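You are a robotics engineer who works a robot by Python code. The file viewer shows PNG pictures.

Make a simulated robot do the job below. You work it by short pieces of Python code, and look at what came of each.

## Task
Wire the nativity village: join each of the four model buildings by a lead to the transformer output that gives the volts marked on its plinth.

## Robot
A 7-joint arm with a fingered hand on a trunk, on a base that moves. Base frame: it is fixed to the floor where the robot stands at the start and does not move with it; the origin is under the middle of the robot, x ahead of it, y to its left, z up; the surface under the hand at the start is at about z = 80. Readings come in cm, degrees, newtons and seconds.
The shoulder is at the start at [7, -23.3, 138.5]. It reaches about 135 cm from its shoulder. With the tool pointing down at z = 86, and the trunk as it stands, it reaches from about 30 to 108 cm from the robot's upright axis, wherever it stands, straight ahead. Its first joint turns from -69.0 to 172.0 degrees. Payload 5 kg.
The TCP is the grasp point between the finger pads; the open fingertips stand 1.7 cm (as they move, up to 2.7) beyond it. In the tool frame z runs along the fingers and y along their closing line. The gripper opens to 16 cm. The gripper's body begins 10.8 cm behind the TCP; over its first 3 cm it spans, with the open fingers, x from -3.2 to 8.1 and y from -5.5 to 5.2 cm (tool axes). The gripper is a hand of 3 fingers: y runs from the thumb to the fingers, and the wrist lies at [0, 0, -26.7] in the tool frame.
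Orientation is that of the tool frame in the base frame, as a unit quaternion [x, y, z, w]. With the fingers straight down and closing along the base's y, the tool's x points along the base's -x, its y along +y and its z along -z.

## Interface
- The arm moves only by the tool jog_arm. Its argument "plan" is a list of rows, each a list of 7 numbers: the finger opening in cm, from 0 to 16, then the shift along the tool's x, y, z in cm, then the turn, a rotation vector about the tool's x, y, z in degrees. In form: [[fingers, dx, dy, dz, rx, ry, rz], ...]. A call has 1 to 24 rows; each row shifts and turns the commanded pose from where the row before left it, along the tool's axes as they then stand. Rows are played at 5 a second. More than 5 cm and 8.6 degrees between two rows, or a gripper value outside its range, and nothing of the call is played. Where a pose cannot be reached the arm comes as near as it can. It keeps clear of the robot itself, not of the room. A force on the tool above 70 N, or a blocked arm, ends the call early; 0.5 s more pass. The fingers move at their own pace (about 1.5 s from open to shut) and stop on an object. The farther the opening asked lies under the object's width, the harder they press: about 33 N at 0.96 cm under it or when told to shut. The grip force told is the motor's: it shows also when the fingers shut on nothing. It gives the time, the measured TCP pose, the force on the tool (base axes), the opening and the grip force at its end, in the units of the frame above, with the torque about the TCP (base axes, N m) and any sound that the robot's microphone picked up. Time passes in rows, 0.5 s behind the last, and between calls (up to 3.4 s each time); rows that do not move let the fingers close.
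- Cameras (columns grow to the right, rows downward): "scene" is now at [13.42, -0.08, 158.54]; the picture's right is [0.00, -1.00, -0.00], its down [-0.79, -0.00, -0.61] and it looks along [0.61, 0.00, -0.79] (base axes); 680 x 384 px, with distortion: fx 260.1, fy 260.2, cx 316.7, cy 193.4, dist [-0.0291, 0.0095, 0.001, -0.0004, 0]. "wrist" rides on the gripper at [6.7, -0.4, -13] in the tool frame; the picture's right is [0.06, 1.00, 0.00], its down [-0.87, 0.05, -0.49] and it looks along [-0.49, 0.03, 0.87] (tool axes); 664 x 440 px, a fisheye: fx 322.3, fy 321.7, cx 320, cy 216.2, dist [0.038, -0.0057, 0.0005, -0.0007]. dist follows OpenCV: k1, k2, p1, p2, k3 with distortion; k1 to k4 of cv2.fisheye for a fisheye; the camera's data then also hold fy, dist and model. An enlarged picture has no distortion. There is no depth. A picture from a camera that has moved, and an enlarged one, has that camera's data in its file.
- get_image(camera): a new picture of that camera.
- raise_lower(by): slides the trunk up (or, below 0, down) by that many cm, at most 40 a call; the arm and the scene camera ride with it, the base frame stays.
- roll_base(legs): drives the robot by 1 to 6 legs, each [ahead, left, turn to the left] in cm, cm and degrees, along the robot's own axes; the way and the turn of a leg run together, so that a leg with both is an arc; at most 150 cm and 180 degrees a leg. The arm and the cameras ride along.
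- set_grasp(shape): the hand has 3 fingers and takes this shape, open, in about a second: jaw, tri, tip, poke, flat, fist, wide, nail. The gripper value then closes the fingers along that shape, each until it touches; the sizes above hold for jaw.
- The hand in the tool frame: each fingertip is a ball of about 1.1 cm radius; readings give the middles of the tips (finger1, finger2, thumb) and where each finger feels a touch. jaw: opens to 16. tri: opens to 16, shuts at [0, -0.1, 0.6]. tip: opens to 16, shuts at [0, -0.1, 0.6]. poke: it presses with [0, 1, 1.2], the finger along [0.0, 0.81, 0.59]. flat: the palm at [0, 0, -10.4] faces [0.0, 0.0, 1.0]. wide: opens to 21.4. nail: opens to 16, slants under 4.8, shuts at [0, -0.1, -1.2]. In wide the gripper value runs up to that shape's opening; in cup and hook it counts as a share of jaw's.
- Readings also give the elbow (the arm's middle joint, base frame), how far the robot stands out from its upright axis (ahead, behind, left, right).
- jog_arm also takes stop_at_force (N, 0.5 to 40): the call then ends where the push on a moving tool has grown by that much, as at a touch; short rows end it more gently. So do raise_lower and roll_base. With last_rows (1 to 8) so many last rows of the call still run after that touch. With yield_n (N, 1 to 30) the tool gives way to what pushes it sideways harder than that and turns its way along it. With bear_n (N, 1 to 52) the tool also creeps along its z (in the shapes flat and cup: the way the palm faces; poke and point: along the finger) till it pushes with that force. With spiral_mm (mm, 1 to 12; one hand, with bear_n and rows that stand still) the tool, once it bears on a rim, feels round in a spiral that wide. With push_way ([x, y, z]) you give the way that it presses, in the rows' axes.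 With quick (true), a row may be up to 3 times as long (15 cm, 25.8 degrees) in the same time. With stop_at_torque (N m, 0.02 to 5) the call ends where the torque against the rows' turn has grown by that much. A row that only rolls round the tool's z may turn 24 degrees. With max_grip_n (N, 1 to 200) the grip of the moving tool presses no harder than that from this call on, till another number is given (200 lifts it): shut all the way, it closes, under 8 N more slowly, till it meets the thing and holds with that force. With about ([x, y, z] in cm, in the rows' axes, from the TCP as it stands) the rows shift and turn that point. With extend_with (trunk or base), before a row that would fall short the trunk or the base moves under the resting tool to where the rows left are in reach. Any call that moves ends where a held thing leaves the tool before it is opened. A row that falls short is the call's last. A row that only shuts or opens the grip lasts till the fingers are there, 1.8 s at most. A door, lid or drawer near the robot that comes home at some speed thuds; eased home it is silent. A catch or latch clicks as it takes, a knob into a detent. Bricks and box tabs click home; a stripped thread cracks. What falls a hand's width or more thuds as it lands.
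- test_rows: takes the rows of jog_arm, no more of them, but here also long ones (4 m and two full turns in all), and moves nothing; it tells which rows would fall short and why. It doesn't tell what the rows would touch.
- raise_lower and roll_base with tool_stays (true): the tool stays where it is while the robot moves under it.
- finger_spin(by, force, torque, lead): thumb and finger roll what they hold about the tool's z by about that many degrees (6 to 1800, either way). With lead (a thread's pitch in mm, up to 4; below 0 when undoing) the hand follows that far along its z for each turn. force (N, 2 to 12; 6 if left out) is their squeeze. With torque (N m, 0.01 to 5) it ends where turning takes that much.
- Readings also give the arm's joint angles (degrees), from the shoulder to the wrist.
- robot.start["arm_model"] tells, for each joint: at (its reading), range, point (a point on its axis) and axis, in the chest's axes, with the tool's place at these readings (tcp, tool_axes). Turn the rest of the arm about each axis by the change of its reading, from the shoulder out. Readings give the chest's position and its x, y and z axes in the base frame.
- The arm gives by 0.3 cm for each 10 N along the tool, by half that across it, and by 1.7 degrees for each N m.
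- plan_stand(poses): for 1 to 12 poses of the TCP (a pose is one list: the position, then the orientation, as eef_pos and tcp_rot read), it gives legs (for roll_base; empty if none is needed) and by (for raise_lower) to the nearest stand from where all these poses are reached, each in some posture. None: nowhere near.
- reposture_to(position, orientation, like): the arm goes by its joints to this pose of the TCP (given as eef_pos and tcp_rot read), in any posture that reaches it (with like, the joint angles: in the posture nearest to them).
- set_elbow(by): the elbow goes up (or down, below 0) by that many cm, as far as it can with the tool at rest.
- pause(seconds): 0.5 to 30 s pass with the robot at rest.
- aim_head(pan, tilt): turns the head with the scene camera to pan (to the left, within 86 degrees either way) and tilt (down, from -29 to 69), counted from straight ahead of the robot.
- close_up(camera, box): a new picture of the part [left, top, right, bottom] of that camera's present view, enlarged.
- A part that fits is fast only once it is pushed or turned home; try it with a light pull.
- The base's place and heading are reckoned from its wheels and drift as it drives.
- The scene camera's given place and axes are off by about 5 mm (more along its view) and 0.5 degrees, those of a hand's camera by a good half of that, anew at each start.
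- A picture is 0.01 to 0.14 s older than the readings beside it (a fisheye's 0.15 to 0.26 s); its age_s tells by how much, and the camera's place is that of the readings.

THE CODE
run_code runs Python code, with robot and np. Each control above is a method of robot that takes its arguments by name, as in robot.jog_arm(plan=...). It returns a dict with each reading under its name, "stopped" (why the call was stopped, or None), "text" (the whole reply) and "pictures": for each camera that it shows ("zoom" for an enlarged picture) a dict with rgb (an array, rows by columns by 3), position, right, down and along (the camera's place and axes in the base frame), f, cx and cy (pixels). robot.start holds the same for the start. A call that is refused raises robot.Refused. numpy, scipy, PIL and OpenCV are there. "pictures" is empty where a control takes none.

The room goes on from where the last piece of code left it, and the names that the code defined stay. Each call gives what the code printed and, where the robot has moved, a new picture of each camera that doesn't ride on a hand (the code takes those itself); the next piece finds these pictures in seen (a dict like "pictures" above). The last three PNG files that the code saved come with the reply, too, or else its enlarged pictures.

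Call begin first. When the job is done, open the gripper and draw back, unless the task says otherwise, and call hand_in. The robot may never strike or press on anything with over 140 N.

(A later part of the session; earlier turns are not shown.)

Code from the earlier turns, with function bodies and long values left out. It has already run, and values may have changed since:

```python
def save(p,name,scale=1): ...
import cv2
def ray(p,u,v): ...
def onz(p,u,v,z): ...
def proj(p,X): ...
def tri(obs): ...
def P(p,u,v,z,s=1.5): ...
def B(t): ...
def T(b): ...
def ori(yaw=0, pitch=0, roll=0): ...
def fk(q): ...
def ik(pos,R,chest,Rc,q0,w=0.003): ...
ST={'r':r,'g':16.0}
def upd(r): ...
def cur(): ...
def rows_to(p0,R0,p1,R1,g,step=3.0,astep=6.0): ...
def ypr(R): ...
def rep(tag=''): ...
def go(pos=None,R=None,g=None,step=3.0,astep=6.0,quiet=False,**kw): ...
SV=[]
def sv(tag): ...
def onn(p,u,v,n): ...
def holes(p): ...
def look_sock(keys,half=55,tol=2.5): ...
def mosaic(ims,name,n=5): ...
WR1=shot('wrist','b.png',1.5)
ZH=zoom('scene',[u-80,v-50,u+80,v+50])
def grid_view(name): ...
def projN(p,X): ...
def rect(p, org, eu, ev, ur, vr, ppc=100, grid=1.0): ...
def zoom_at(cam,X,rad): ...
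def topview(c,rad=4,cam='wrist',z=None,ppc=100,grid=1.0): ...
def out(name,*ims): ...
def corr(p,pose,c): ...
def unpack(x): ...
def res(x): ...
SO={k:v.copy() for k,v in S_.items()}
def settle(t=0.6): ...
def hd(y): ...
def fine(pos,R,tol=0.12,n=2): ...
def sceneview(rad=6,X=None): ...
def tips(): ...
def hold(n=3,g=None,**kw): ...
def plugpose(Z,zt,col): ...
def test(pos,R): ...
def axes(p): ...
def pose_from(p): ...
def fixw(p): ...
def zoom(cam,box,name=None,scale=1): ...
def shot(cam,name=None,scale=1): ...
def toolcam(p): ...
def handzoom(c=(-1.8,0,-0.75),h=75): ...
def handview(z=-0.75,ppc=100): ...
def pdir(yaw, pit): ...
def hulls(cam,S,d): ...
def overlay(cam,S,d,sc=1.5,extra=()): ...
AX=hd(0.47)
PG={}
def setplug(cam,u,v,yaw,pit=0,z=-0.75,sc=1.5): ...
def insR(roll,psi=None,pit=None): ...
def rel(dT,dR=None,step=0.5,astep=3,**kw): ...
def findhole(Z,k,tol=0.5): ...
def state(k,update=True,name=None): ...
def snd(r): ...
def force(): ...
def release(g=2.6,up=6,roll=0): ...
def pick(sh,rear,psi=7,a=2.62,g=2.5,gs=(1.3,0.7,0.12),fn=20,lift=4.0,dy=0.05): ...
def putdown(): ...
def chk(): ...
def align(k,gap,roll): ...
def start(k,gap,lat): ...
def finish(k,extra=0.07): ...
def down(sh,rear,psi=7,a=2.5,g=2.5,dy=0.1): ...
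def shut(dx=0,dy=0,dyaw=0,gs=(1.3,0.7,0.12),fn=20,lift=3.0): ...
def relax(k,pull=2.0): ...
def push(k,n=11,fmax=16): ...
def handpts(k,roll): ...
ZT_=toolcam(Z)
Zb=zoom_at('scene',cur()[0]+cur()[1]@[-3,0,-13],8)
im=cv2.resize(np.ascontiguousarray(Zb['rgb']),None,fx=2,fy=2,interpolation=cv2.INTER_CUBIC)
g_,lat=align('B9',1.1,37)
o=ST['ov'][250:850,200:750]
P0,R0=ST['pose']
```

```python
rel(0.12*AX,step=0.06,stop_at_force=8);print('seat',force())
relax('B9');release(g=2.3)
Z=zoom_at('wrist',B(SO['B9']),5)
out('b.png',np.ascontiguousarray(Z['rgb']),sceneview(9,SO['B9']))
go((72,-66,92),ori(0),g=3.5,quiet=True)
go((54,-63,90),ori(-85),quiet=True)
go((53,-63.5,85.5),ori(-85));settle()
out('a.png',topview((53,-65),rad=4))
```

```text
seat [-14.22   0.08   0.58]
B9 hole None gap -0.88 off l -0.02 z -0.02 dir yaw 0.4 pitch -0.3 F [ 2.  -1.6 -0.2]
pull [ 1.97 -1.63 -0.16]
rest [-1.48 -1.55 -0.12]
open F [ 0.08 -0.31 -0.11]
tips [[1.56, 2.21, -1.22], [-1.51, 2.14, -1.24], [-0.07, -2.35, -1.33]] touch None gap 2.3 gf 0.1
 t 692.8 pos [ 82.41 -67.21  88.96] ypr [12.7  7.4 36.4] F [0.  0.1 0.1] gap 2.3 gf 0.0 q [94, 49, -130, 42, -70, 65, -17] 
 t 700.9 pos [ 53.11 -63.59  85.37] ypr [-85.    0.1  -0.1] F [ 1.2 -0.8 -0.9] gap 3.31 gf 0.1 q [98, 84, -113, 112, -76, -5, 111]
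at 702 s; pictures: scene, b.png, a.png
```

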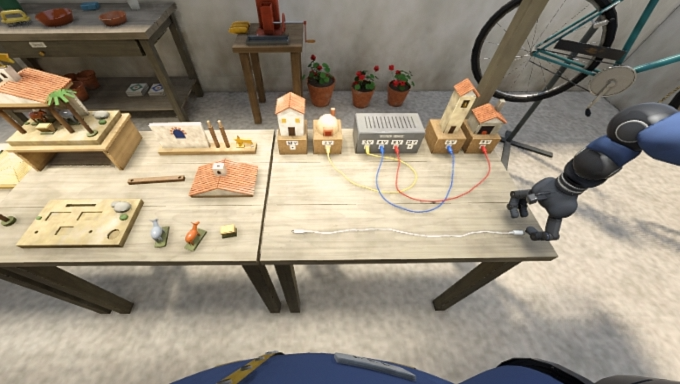

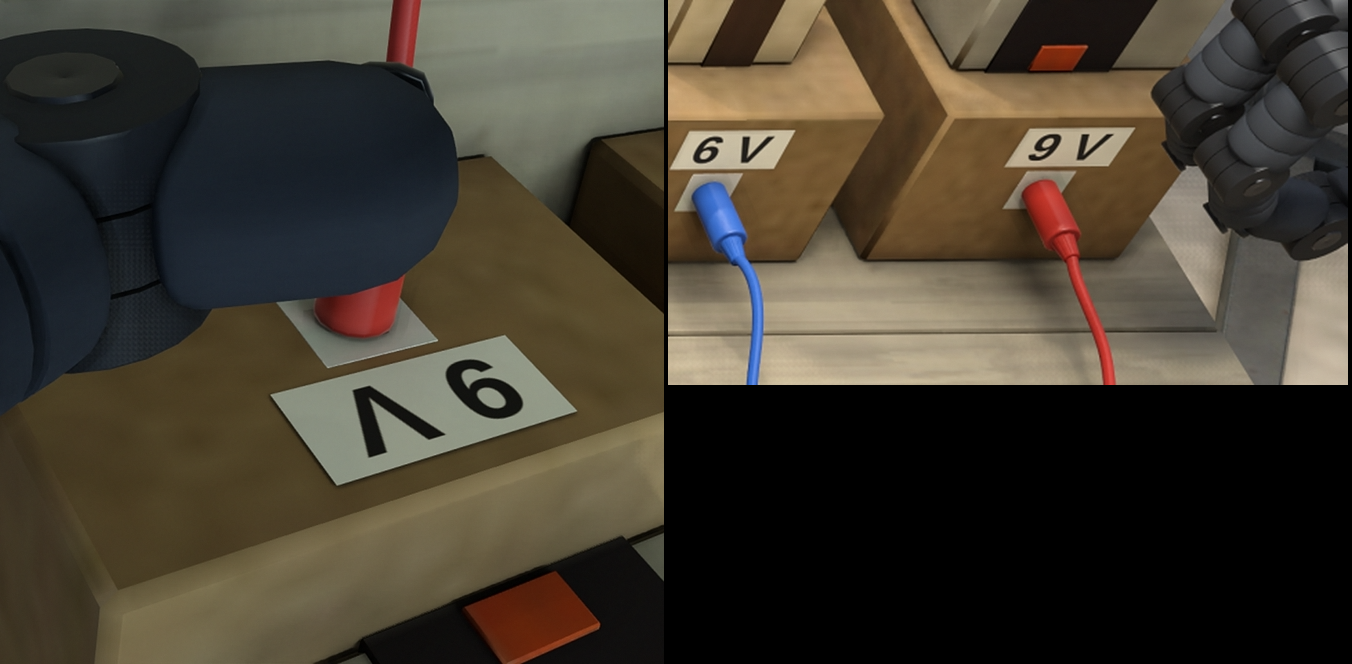

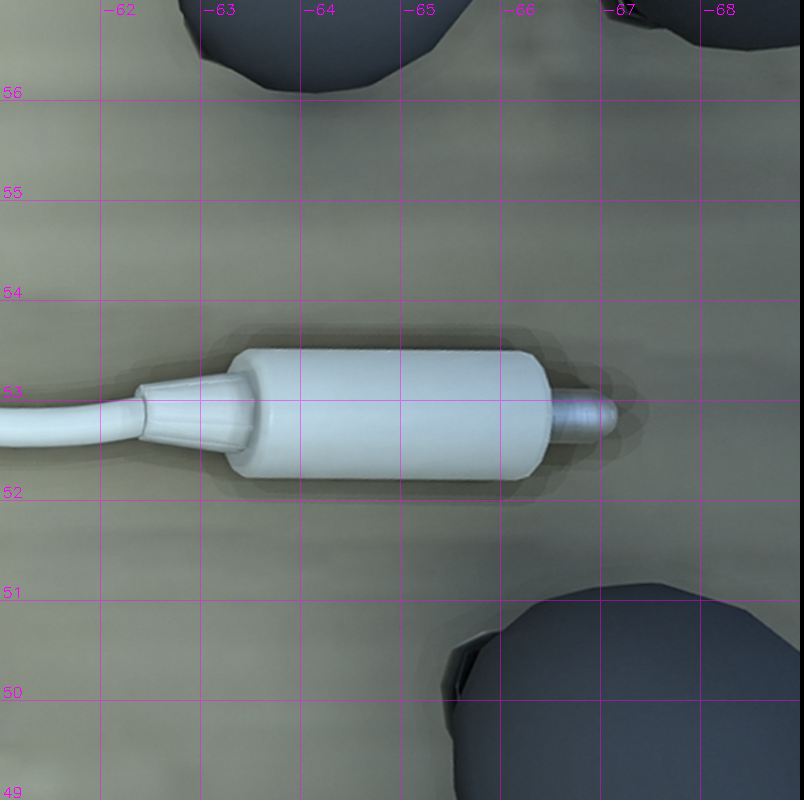

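```python
out('a.png',down((52.84,-66.25),(52.87,-63.48),a=2.55))
```

```text
plug yaw -90.62050764783382 len 2.7701624501101043
STOP stopped in row 8: the force on the tool changed by as much as was asked; the commanded pose now lies on the row's line, as far along as the tool got
down t 709.0 pos [ 52.84 -63.6   79.95] ypr [-83.5   0.1   0.1] F [0.1 0.  0. ] gap 2.5 gf 0.1 q [92, 83, -115, 110, -69, -8, 108] 
tips [[1.49, 2.35, -1.14], [-1.56, 2.32, -1.23], [0.06, -2.47, -1.34]] touch None gap 2.5 gf 0.1
at 709 s; pictures: scene, a.png
```

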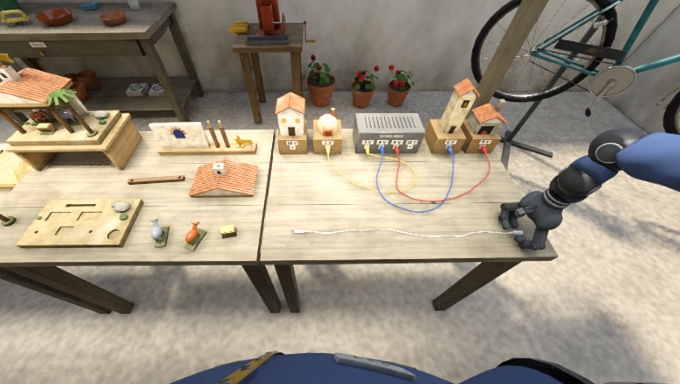

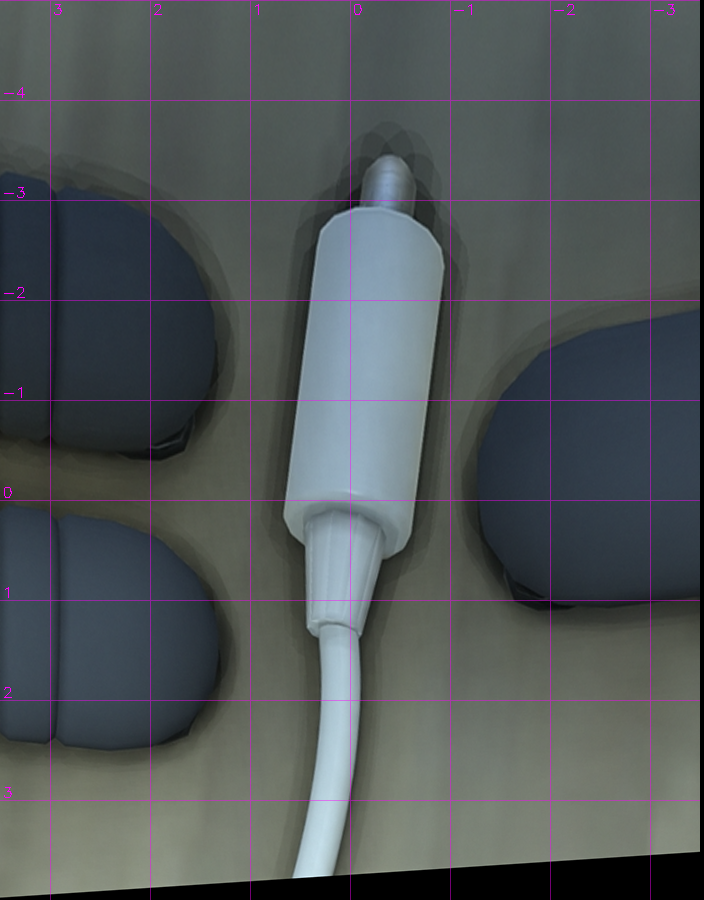

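```python
out('a.png',*shut())
```

```text
shut t 714.2 pos [ 52.68 -63.62  79.82] ypr [-83.5  -0.2   0. ] F [-0.1  0.4  3.1] gap 0.5 gf 20.4 q [92, 83, -115, 110, -69, -8, 108] 
tips [[1.5, 1.2, -1.18], [-1.52, 1.26, -1.19], [0.01, -1.26, -1.42]] touch [[1.1, 0.61, -0.94], [-1.4, 0.54, -0.98], [-0.16, -0.47, -1.14]] gap 0.5 gf 20.4
up t 716.8 pos [ 52.7  -63.72  82.73] ypr [-83.6  -0.1   0.1] F [ 0.3  0.3 -0.3] gap 0.41 gf 14.0 q [94, 84, -112, 111, -72, -7, 109] 
tips [[1.5, 1.2, -1.18], [-1.52, 1.26, -1.19], [0.01, -1.26, -1.42]] touch [[1.12, 0.48, -0.85], [-1.33, 0.45, -1.0], [-0.28, -0.44, -1.03]] gap 0.41 gf 14.0
at 717 s; pictures: scene, a.png
```

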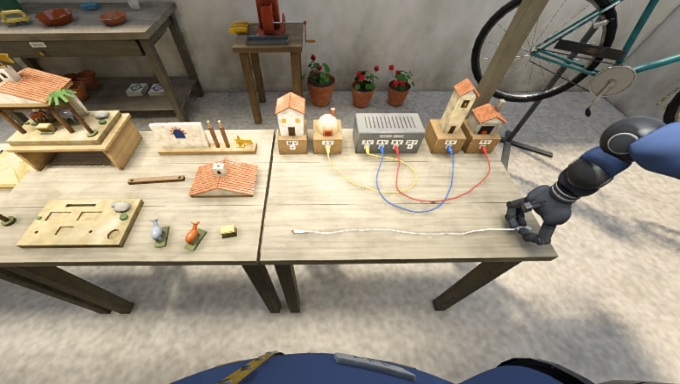

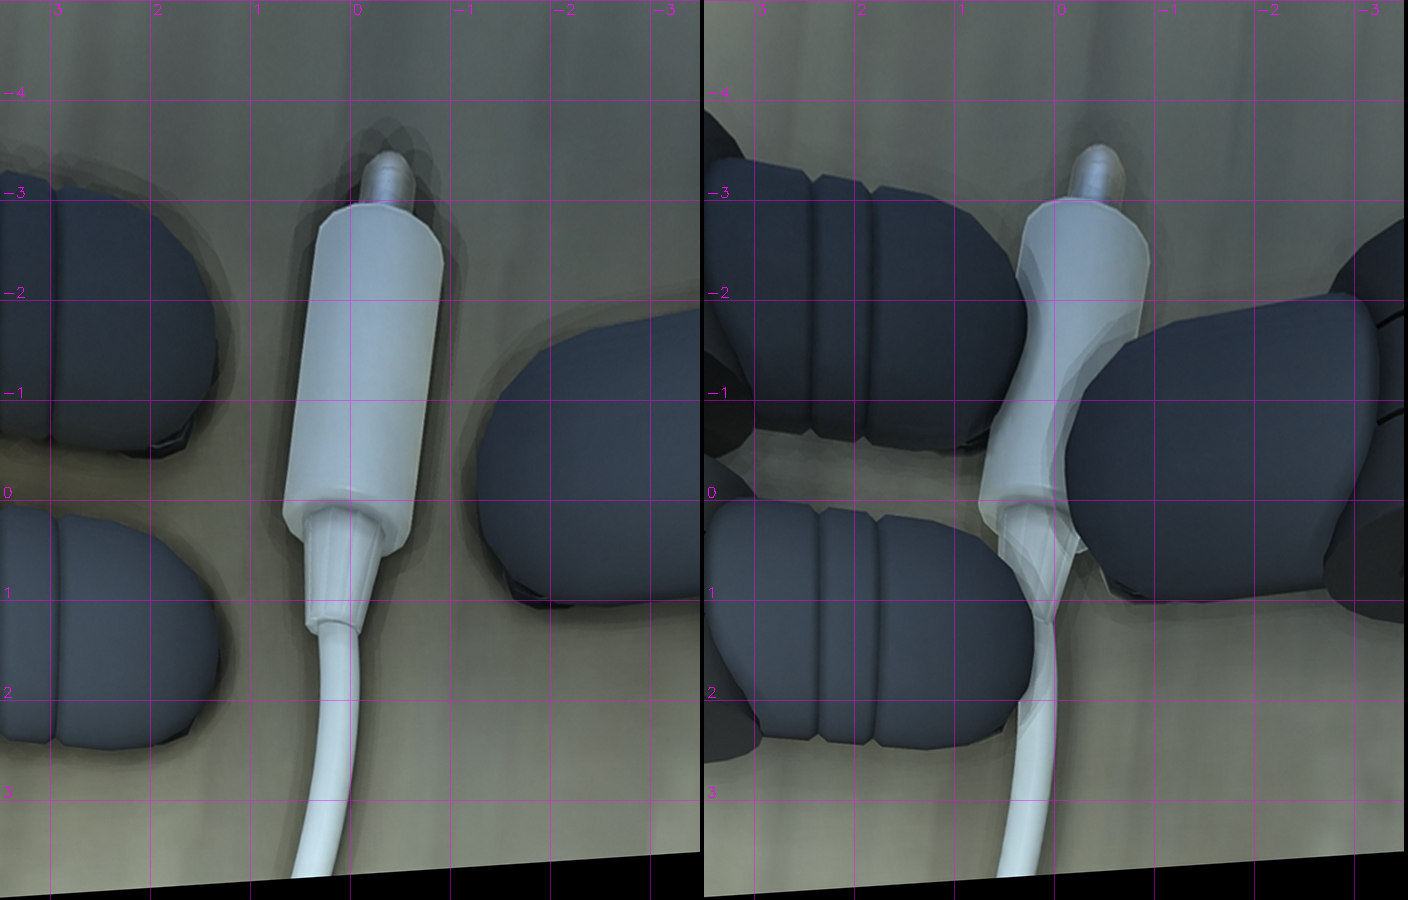

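```python
upd(robot.raise_lower(by=7,tool_stays=True));print(chk())
PG.update(yaw=9,pit=0)
go((56,-57,90),ori(-50),step=1.5,astep=4);print(chk())
go((64,-46,94),ori(-5),step=1.5,astep=4);print(chk())
go((74,-39,91),insR(10),step=1.5,astep=4);print(chk())
go((81,-37.1,85.5),insR(15),step=1.2,astep=4)
go((82,-37.1,83.3),insR(15),step=0.6,astep=4);settle();tips()
Z=handzoom((-2.6,0,-0.75),80);ZT_=toolcam(Z)
out('a.png',overlay(ZT_,np.array([-2.6,-0.31,-0.75]),pdir(9,0)))
out('b.png',sceneview(18,SO['T12']+[-10,0,-2]))
```

```text
True
 t 720.8 pos [ 56.06 -57.03  90.2 ] ypr [-50.1   0.2   0.1] F [ 0.5  0.8 -0.1] gap 0.41 gf 13.6 q [93, 78, -112, 113, -72, -7, 84] 
True
 t 723.7 pos [ 63.91 -45.82  94.19] ypr [-4.8 -0.4 -0.2] F [-0.4  0.6 -0.2] gap 0.41 gf 13.6 q [94, 65, -109, 112, -76, -4, 51] 
True
 t 726.1 pos [ 74.08 -38.79  91.09] ypr [ 9.2  1.9 10. ] F [ 0.   0.5 -0.1] gap 0.41 gf 14.5 q [92, 56, -108, 100, -67, 6, 33] 
True
 t 728.3 pos [ 80.97 -37.39  85.32] ypr [10.2  2.4 14.7] F [0.1 0.4 0.6] gap 0.41 gf 13.7 q [86, 50, -107, 85, -61, 11, 26] 
 t 729.6 pos [ 81.96 -37.09  83.17] ypr [ 9.6  2.5 14.6] F [-0.8  0.4  0.5] gap 0.41 gf 14.1 q [86, 48, -109, 83, -59, 12, 26] 
tips [[1.5, 1.2, -1.18], [-1.52, 1.26, -1.19], [0.01, -1.26, -1.42]] touch [[1.07, 0.47, -0.89], [-1.42, 0.51, -1.06], [-0.33, -0.51, -0.94]] gap 0.41 gf 13.9
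at 732 s; pictures: scene, a.png, b.png
```

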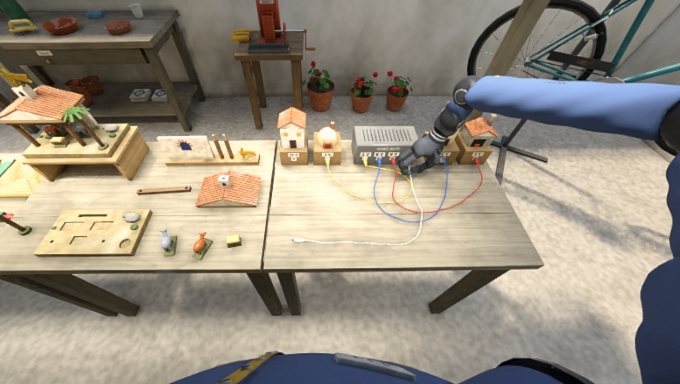

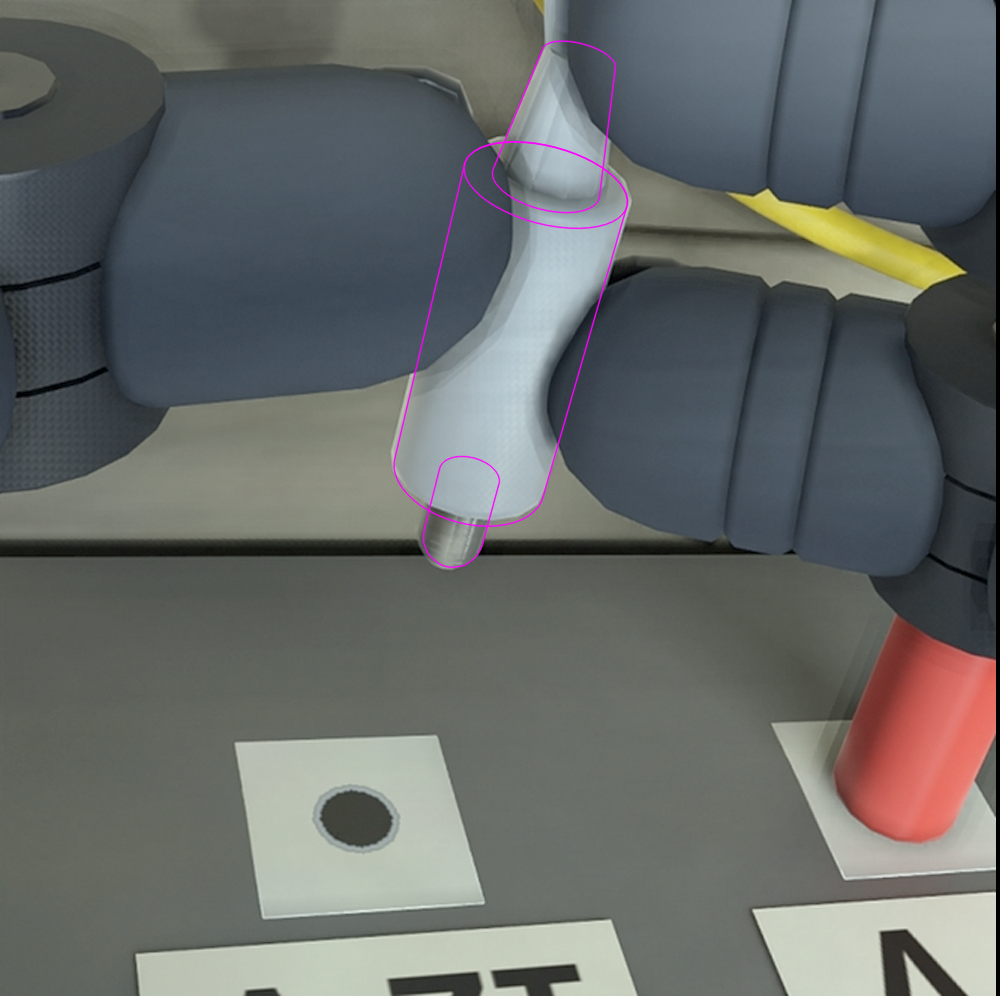

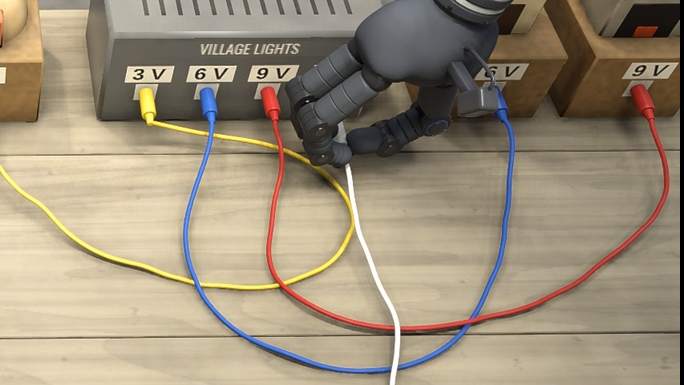

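```python
setplug(ZT_,450,540,9.3,z=-0.75)
g_,lat=align('T12',1.1,15);o=ST['ov'][250:850,200:750]
out('a.png',o,*start('T12',g_,lat))
```

```text
tip [-3.53 -0.47 -0.75] shoulder [-2.64 -0.33 -0.75]
T12 hole [ 88.59 -37.32  83.85] gap 3.12 off l -0.19 z -0.05 dir yaw -0.1 pitch -0.1 F [-0.1 -0.  -0.2]
T12 hole [ 88.59 -37.52  83.94] gap 1.51 off l 0.03 z -0.01 dir yaw 0.4 pitch -0.0 F [-0.2 -0.  -0.4]
T12 hole [ 88.59 -37.4   83.86] gap 1.34 off l -0.06 z -0.06 dir yaw 0.6 pitch -0.1 F [-0.5 -0.  -0.2]
T12 hole [ 88.59 -37.5   83.87] gap 1.01 off l -0.04 z -0.00 dir yaw 0.5 pitch -0.1 F [-0.5 -0.1 -0.3]
T12 hole None gap 0.37 off l -0.09 z -0.13 dir yaw 0.4 pitch -0.0 F [-0.3  0.  -0. ]
STOP stopped in row 9: the force on the tool changed by as much as was asked; the commanded pose now lies on the row's line, as far along as the tool got
T12 hole None gap -0.30 off l -0.06 z 0.06 dir yaw 0.5 pitch -0.0 F [-1.1 -0.2  0. ]
tips [[1.5, 1.02, -1.23], [-1.47, 1.23, -1.15], [0.04, -1.28, -1.37]] touch [[1.14, 0.53, -0.68], [-1.47, 0.49, -0.87], [-0.3, -0.46, -0.81]] gap 0.26 gf 14.2
at 741 s; pictures: scene, a.png
```

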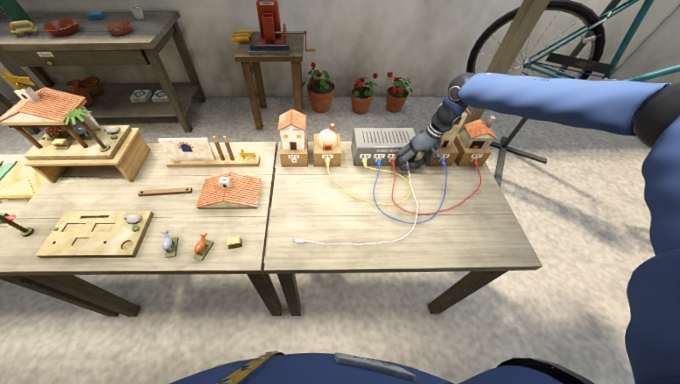

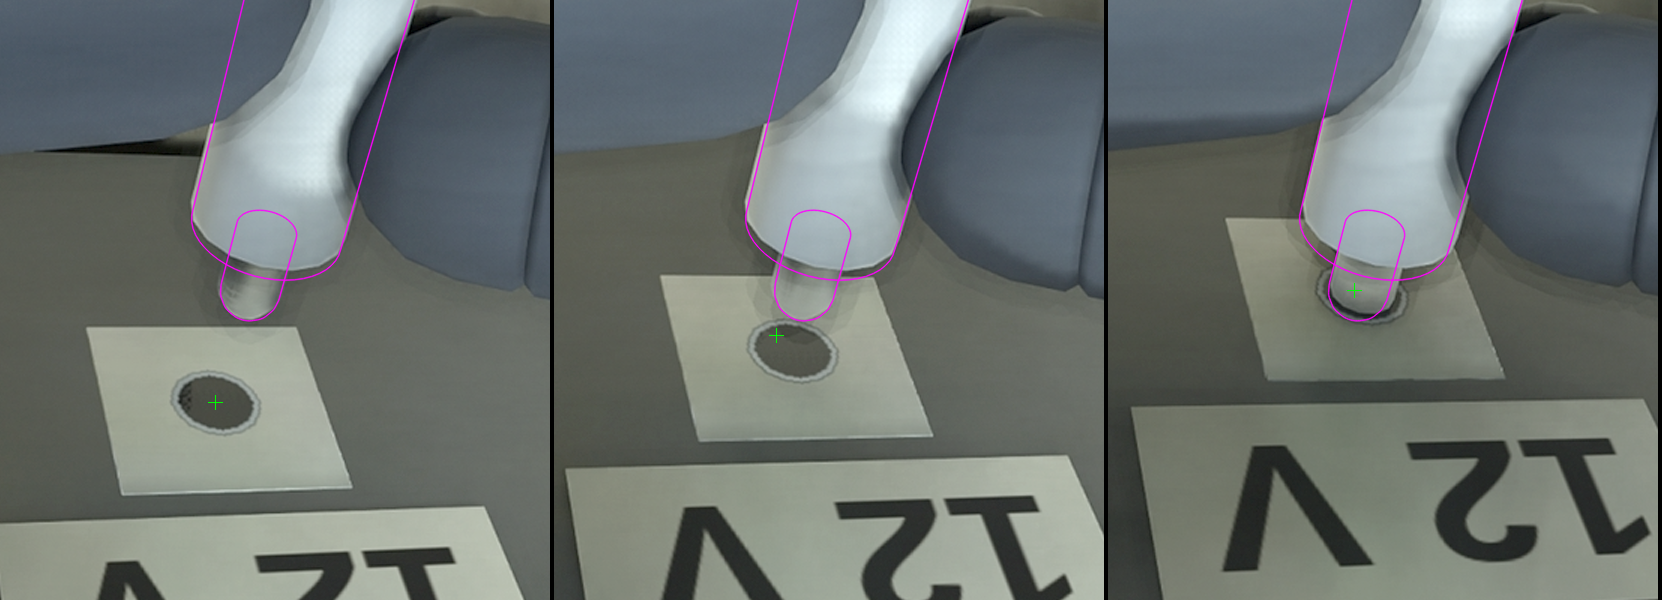

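```python
P0,R0=ST['pose']
rel(T(R0@np.array([0,0.02,-0.1]))+0.05*AX,step=0.1);print(force())
print(push('T12'))
```

```text
[-3.34  0.21 -0.05]
T12 hole None gap -0.28 off l -0.07 z -0.08 dir yaw 0.4 pitch -0.0 F [-4.7 -0.1 -0.8]
    [[1.13, 0.49, -0.74], [-1.4, 0.54, -0.88], [-0.29, -0.46, -0.76]] 20.1
T12 hole None gap -0.43 off l 0.00 z 0.17 dir yaw 0.5 pitch -0.1 F [-8.2 -0.1  0.5]
    [[1.08, 0.51, -0.59], [-1.44, 0.55, -0.94], [-0.35, -0.55, -0.79]] 19.5
T12 hole None gap -0.45 off l -0.02 z 0.15 dir yaw 0.4 pitch -0.2 F [-9.5 -0.5  0. ]
    [[1.08, 0.5, -0.62], [-1.42, 0.48, -1.07], [-0.3, -0.47, -0.8]] 19.7
T12 hole None gap -0.62 off l -0.10 z 0.14 dir yaw 0.5 pitch -0.1 F [-12.6   0.2   0.7]
    [[1.14, 0.54, -0.59], [-1.45, 0.49, -0.98], [-0.29, -0.52, -0.82]] 19.9
T12 hole None gap -0.63 off l -0.05 z 0.11 dir yaw 0.5 pitch -0.1 F [-15.3   0.9   1.1]
    [[1.16, 0.54, -0.56], [-1.4, 0.42, -0.97], [-0.28, -0.51, -0.75]] 19.6
['heard: snap']
T12 hole None gap -0.92 off l -0.05 z 0.02 dir yaw 0.5 pitch -0.2 F [-10.7  -0.3   0.2]
    [[1.09, 0.57, -0.59], [-1.45, 0.53, -0.88], [-0.26, -0.5, -0.79]] 20.3
T12 hole None gap -1.08 off l 0.16 z -0.02 dir yaw 0.5 pitch -0.1 F [-12.3  -0.9  -0.1]
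    [[1.15, 0.55, -0.56], [-1.46, 0.44, -0.88], [-0.21, -0.49, -0.78]] 20.5
T12 hole None gap -1.10 off l 0.18 z -0.06 dir yaw 0.5 pitch -0.2 F [-15.2  -0.3  -0.5]
    [[1.03, 0.54, -0.63], [-1.5, 0.54, -0.96], [-0.35, -0.52, -0.73]] 20.2
True
at 753 s; pictures: scene, a.png
```

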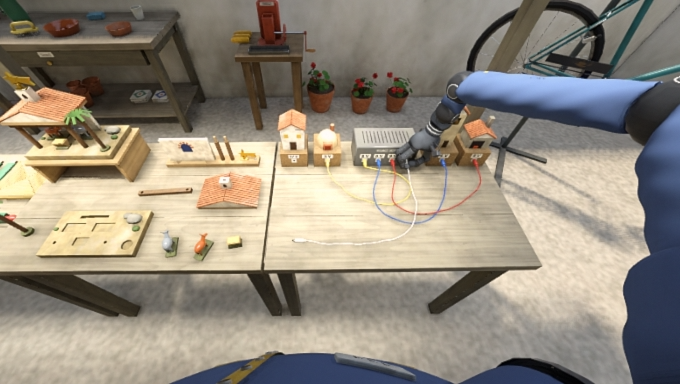

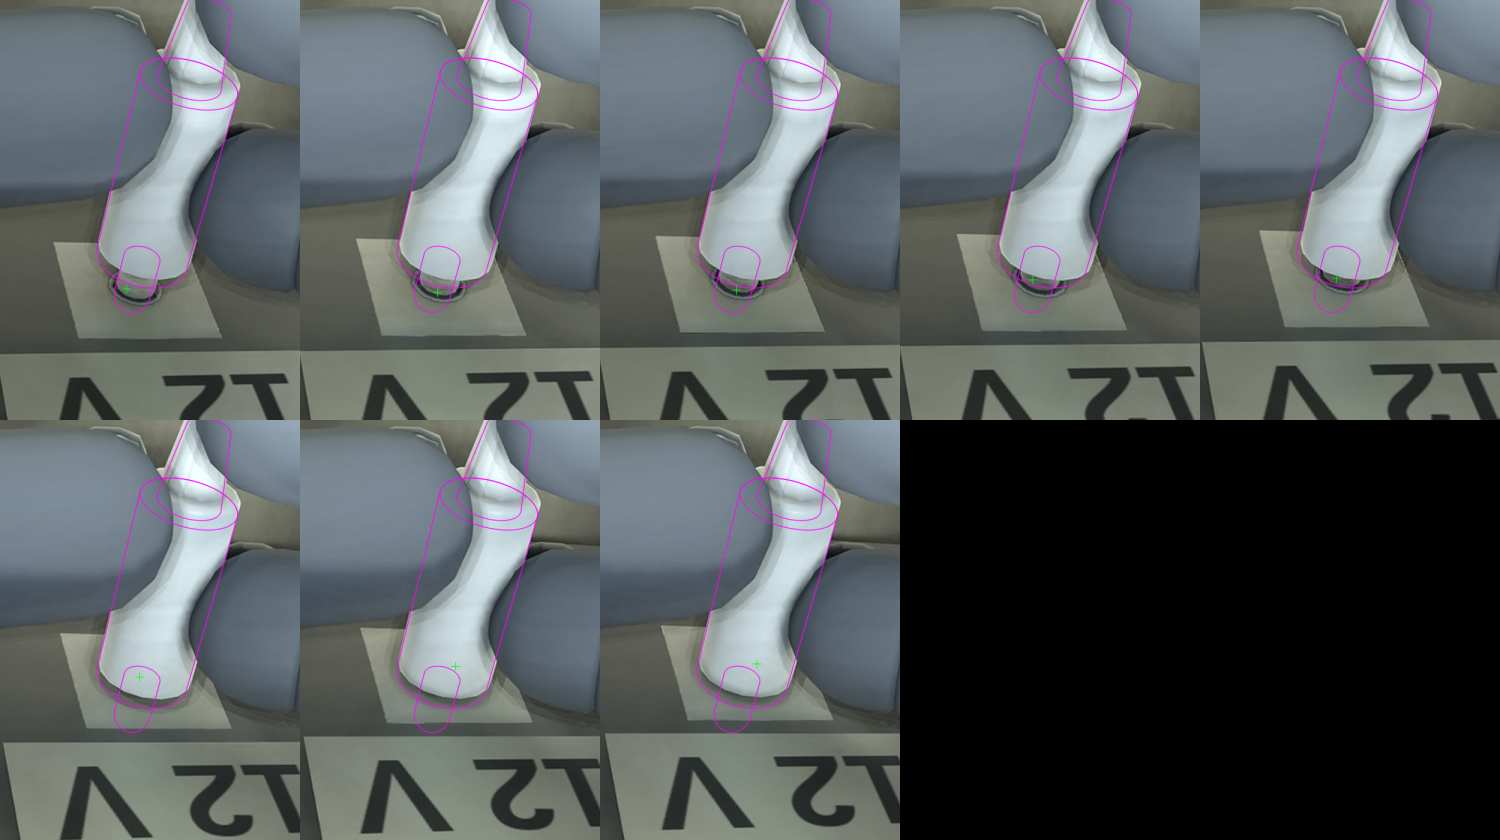

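```python
finish('T12',0.06)
go((70,-25,93),ori(20),g=3.5,quiet=True)
go((55,2,90),ori(92),quiet=True)
go((54.5,3,85.5),ori(92));settle()
out('a.png',topview((54,4),rad=4))
```

```text
seat [-15.99  -2.1    0.79]
T12 hole None gap -0.97 off l 0.02 z -0.25 dir yaw 0.5 pitch -0.1 F [ 2.4  0.7 -1.3]
pull [ 2.36  0.66 -1.25]
rest [ 0.31 -1.19 -0.14]
open F [ 0.29 -0.18 -0.03]
tips [[1.48, 2.44, -1.19], [-1.49, 2.42, -1.05], [-0.04, -2.54, -1.31]] touch None gap 2.5 gf 0.0
 t 768.8 pos [ 82.17 -38.14  89.04] ypr [10.1  2.3 14.7] F [0.5 0.3 0.1] gap 2.5 gf 0.1 q [90, 50, -109, 85, -63, 14, 26] 
 t 774.4 pos [54.56  2.91 85.56] ypr [92.1 -0.  -0.2] F [ 1.   0.7 -0.3] gap 3.4 gf 0.0 q [90, 15, -114, 117, -68, -12, 7]
at 775 s; pictures: scene, b.png, a.png
```

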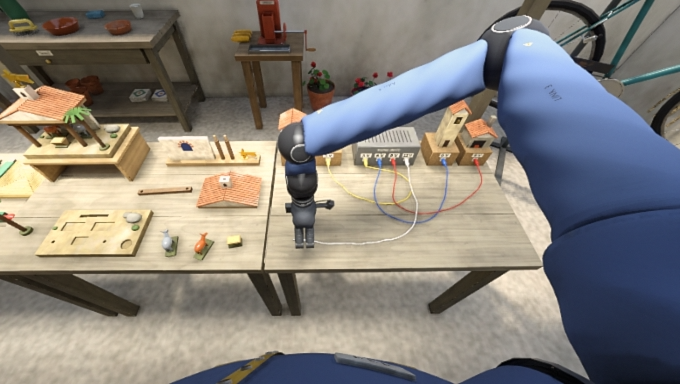

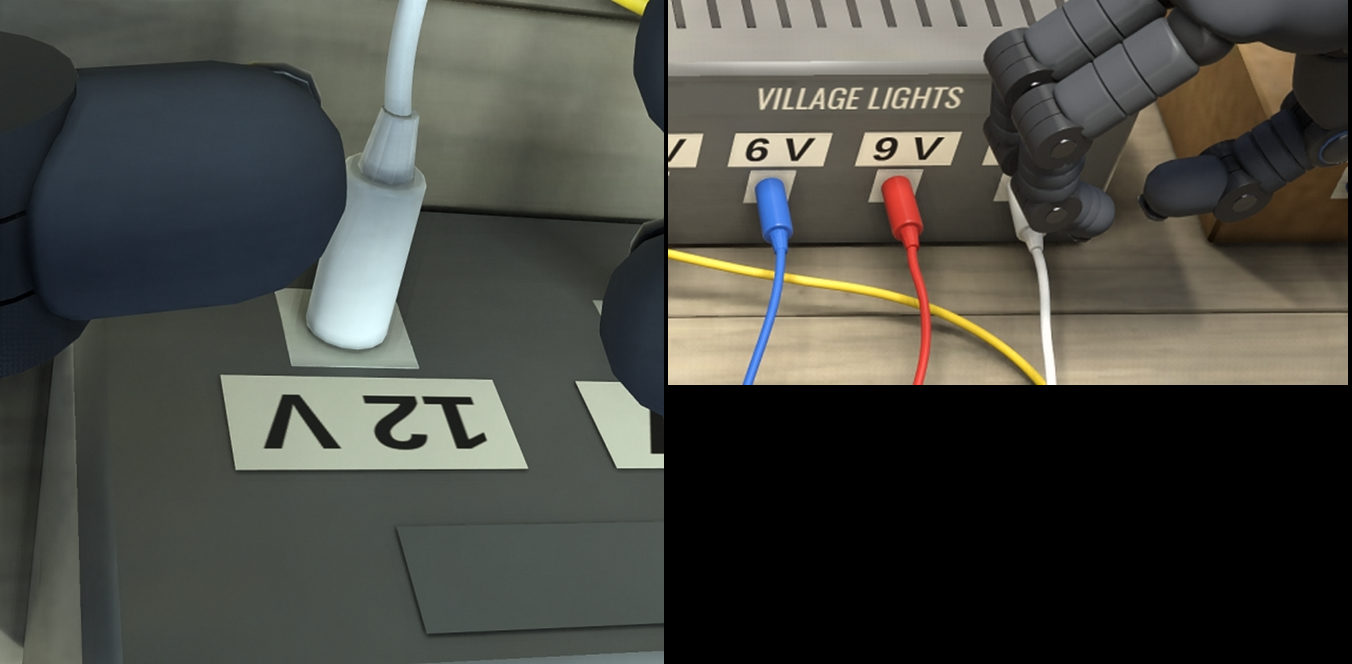

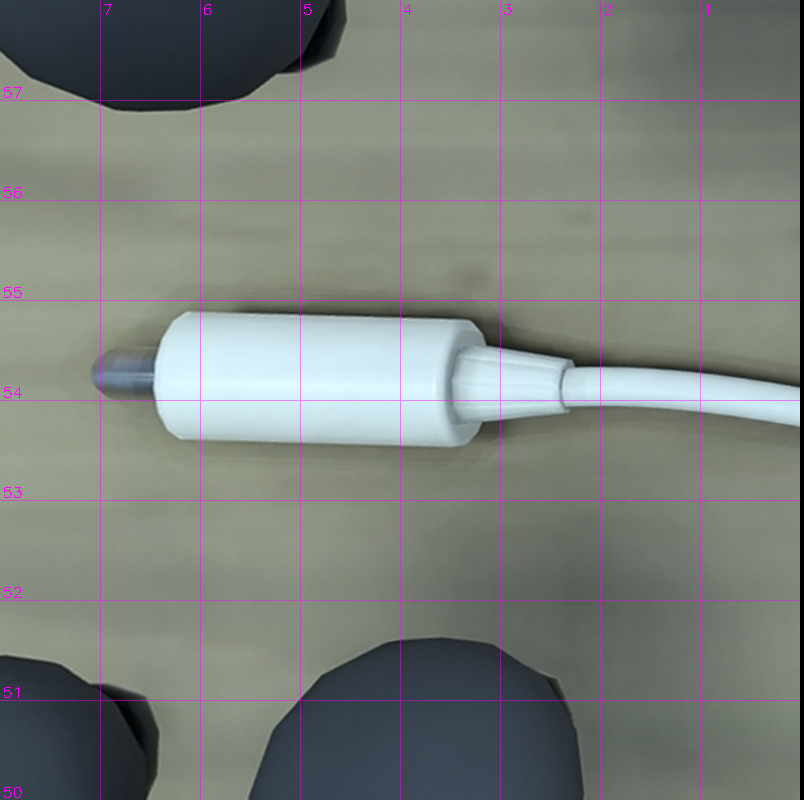

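```python
H0=SV[0][1]
for nm,(a,b) in dict(peak=((495,503),(527/2,204/2)),eaveL=((563,437),(418/2,252/2)),wallL=((548,339),(452/2,409/2))).items():
    X,res=tri([(H0,a[0]/1.5,a[1]/1.5),(ZH,*b)]);print(nm,T(X),res)
PG.update(yaw=9,pit=0)
handpts('B12',-33)
for ro in(-30,-35):print(test((86,8,83.4),insR(ro)))
print(ST['r']['trunk travel left (down, up)'])
out('a.png',down((54.25,6.16),(54.17,3.38),a=2.5))
```

```text
peak [ 87.86   7.21 103.71] [0.01, 0.01]
eaveL [94.93 13.77 95.63] [0.16, 0.16]
wallL [96.57 13.37 83.78] [0.07, 0.07]
box [[90.6, 13.2, 94.5], [90.6, 15.1, 97.4], [89.9, 16.5, 92.3], [89.9, 18.4, 95.3]]
palm [[89.2, 10.9, 94.2], [89.2, 12.6, 96.7], [88.1, 16.7, 90.4], [88.1, 18.4, 92.9]]
knuckle [[87.3, 15.9, 84.1], [87.5, 17.0, 89.1]]
low [[86.5, 3.1, 86.6], [86.9, 3.5, 92.4], [84.7, 12.0, 81.0], [84.2, 16.7, 83.2]]
every row is in reach
would fall short: row 1 (row 1: joint 2, 5 at its end (1 is at the shoulder); short by 1.1 cm and 3.0 degrees; the last pose is in reach with the trunk moved by 5.0 cm; with extend_with the robot looks for a place from which the rows are in reach)
[-79.3, 14.7]
plug yaw 88.3516554951039 len 2.781150840928985
STOP stopped in row 8: the force on the tool changed by as much as was asked; the commanded pose now lies on the row's line, as far along as the tool got
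down t 783.3 pos [54.    3.54 79.88] ypr [95.7  0.3 -0.1] F [0.2 0.2 0.8] gap 2.49 gf 0.0 q [86, 14, -117, 114, -66, -15, 2] 
tips [[1.49, 2.42, -1.15], [-1.45, 2.29, -1.21], [0.09, -2.31, -1.31]] touch [[1.77, 1.88, -0.14], [-1.18, 1.91, -0.1], [0.04, -2.44, -0.17]] gap 2.49 gf 0.0
at 783 s; pictures: scene, a.png
```

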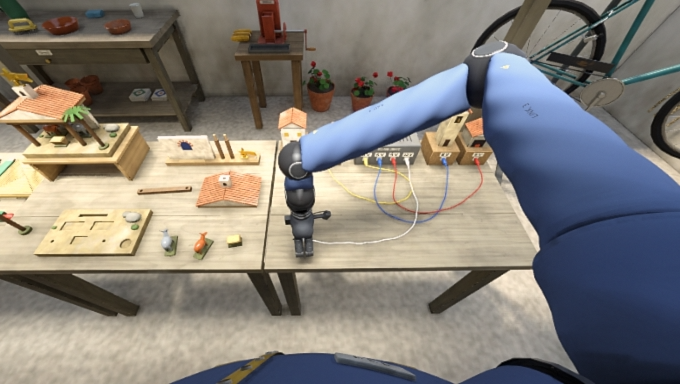

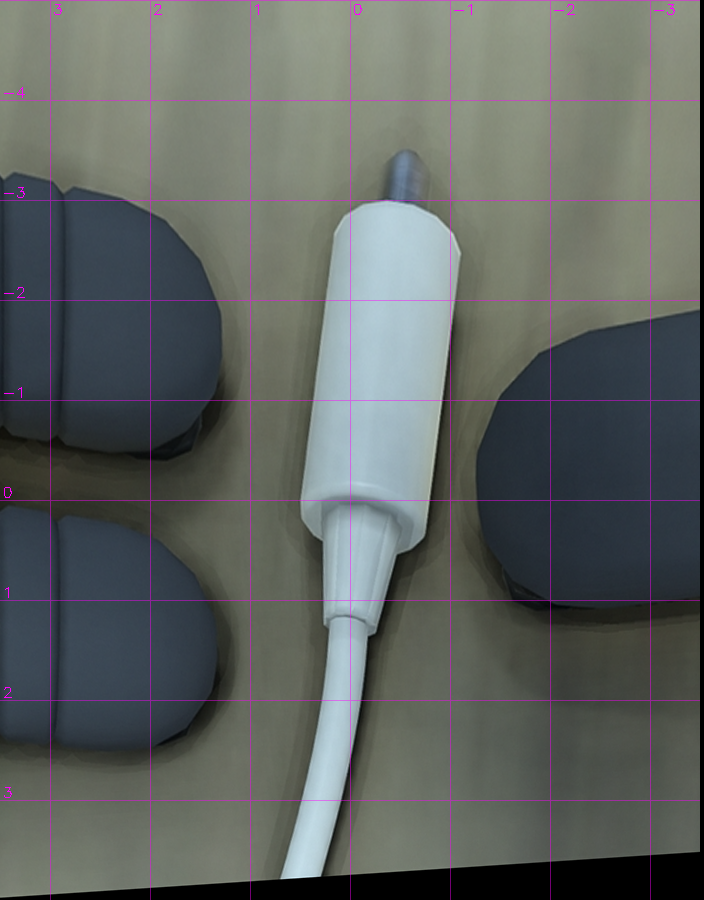

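```python
out('a.png',*shut())
w=[T(onz(H0,u/1.5,v/1.5,87.9)) for u,v in((548,339),(450,337),(562,323),(439,317))];print('wall, plinth',w)
n=w[0][0]
print('wall top',onn(H0,555/1.5,437/1.5,n),'eaves',onn(H0,563/1.5,437/1.5,n-0.8),onn(H0,437/1.5,435/1.5,n-0.8),'peak',onn(H0,495/1.5,503/1.5,n-0.8))
```

```text
shut t 789.0 pos [53.99  3.54 79.85] ypr [95.7  0.4 -0.2] F [-0.1 -0.5  2.3] gap 0.46 gf 20.3 q [85, 14, -117, 114, -66, -15, 2] 
tips [[1.49, 1.35, -1.2], [-1.49, 1.45, -1.18], [-0.06, -1.24, -1.38]] touch [[1.01, 0.69, -0.89], [-1.4, 0.6, -0.99], [-0.12, -0.38, -1.0]] gap 0.46 gf 20.3
up t 791.5 pos [54.17  3.52 82.55] ypr [95.7  0.3 -0.1] F [-0.5 -0.   0. ] gap 0.36 gf 13.8 q [87, 14, -115, 116, -67, -14, 3] 
tips [[1.49, 1.35, -1.2], [-1.46, 1.28, -1.19], [-0.06, -1.24, -1.38]] touch [[1.02, 0.56, -0.92], [-1.32, 0.66, -0.86], [-0.17, -0.44, -0.9]] gap 0.36 gf 13.8
wall, plinth [array([90.51, 12.15, 87.9 ]), array([90.97,  3.28, 87.9 ]), array([87.95, 12.95, 87.9 ]), array([88.  ,  2.32, 87.9 ])]
wall top [90.51 12.24 97.45] eaves [89.71 12.71 97.77] [89.71  2.82 97.99] peak [ 89.71   7.37 103.23]
at 792 s; pictures: scene, a.png
```

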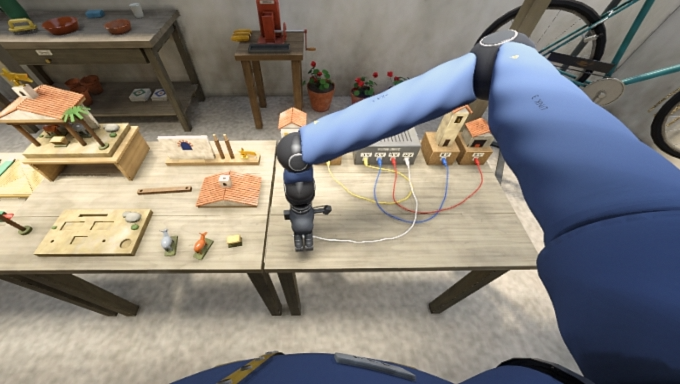

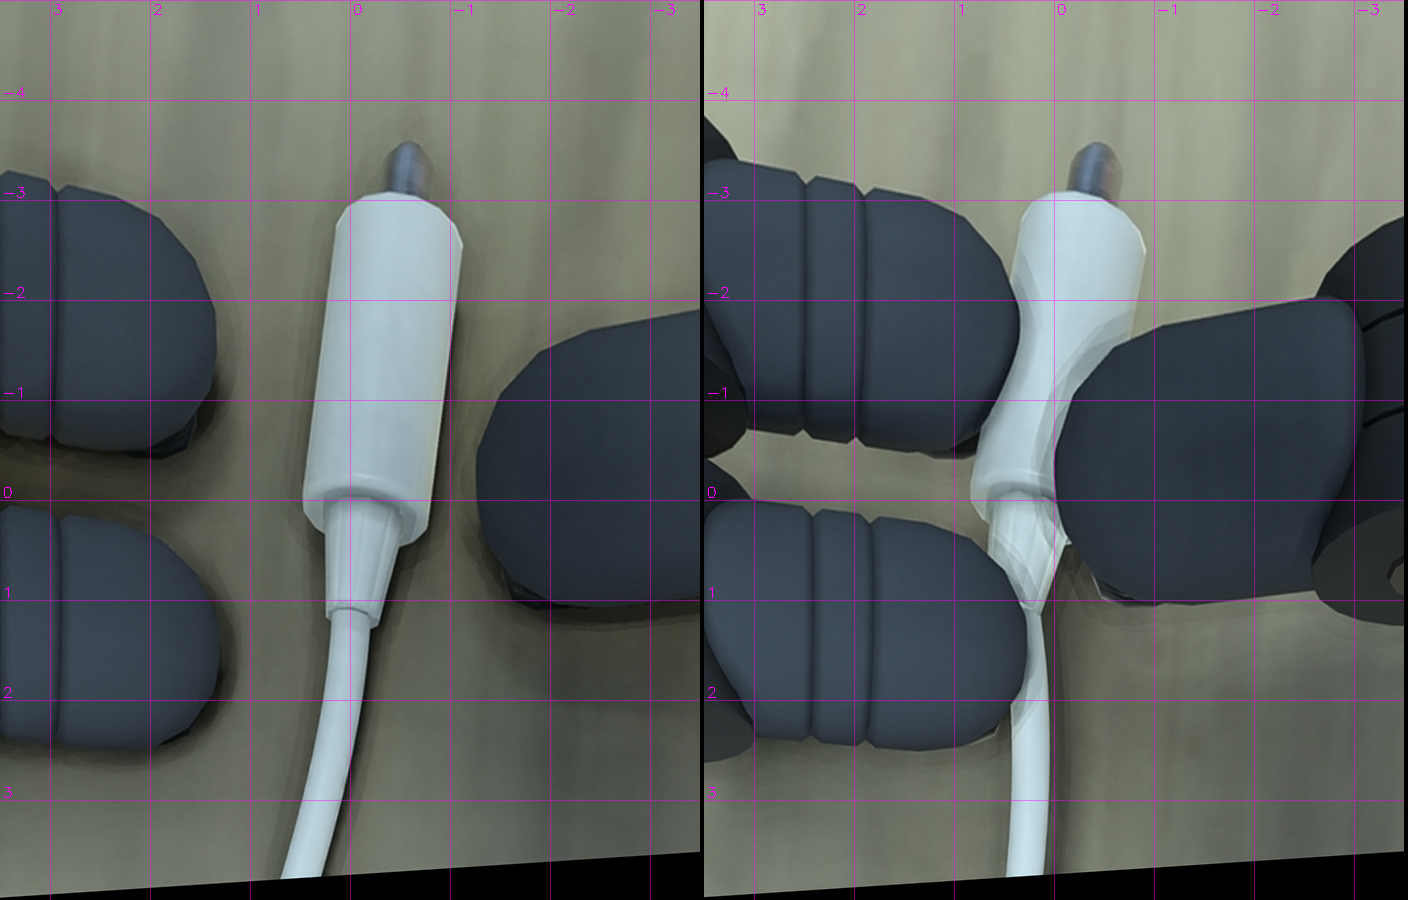

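```python
upd(robot.raise_lower(by=9,tool_stays=True));print(chk())
PG.update(yaw=10,pit=0)
print(test((86,8,83.4),insR(-32)))
go((59,1,86),ori(55),step=1.5,astep=4);print(chk())
go((69,4,86.5),insR(-5),step=1.5,astep=4);print(chk())
go((77,7.5,85.5),insR(-32),step=1.2,astep=4);print(chk())
go((81.5,7.9,83.4),insR(-32),step=0.6,astep=4,stop_at_force=4);settle();tips()
Z=handzoom((-2.6,0,-0.75),80);ZT_=toolcam(Z)
out('a.png',overlay(ZT_,np.array([-2.63,-0.28,-0.75]),pdir(10,0)))
out('b.png',sceneview(18,SO['B12']+[-5,0,5]))
```

```text
True
would fall short: row 1 (row 1: joint 2, 5 at its end (1 is at the shoulder); short by 1.3 cm and 4.0 degrees; another posture of the arm reaches the last pose; with extend_with the robot looks for a place from which the rows are in reach)
 t 796.3 pos [58.9   1.03 86.12] ypr [54.9 -0.1  0.2] F [-0.2 -0.4  0.2] gap 0.34 gf 13.9 q [81, 18, -113, 108, -68, -16, 32] 
True
 t 799.2 pos [69.13  3.84 86.46] ypr [10.5 -0.6 -5.1] F [-0.1  0.7  0. ] gap 0.34 gf 14.1 q [81, 11, -111, 91, -73, -11, 70] 
True
 t 801.9 pos [76.91  7.73 85.46] ypr [ 12.4  -6.4 -31.6] F [-0.7  1.1 -1.2] gap 0.31 gf 13.7 q [84, -18, -133, 56, -84, 9, 64] 
True
 t 805.1 pos [81.54  7.7  83.32] ypr [ 12.1  -5.9 -31.1] F [ 0.2 -0.1 -0.6] gap 0.31 gf 14.5 q [80, -21, -137, 42, -82, 11, 55] 
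tips [[1.49, 1.35, -1.2], [-1.46, 1.28, -1.19], [-0.06, -1.24, -1.38]] touch [[1.02, 0.61, -0.86], [-1.35, 0.61, -0.83], [-0.33, -0.45, -0.9]] gap 0.31 gf 13.7
at 806 s; pictures: scene, a.png, b.png
```

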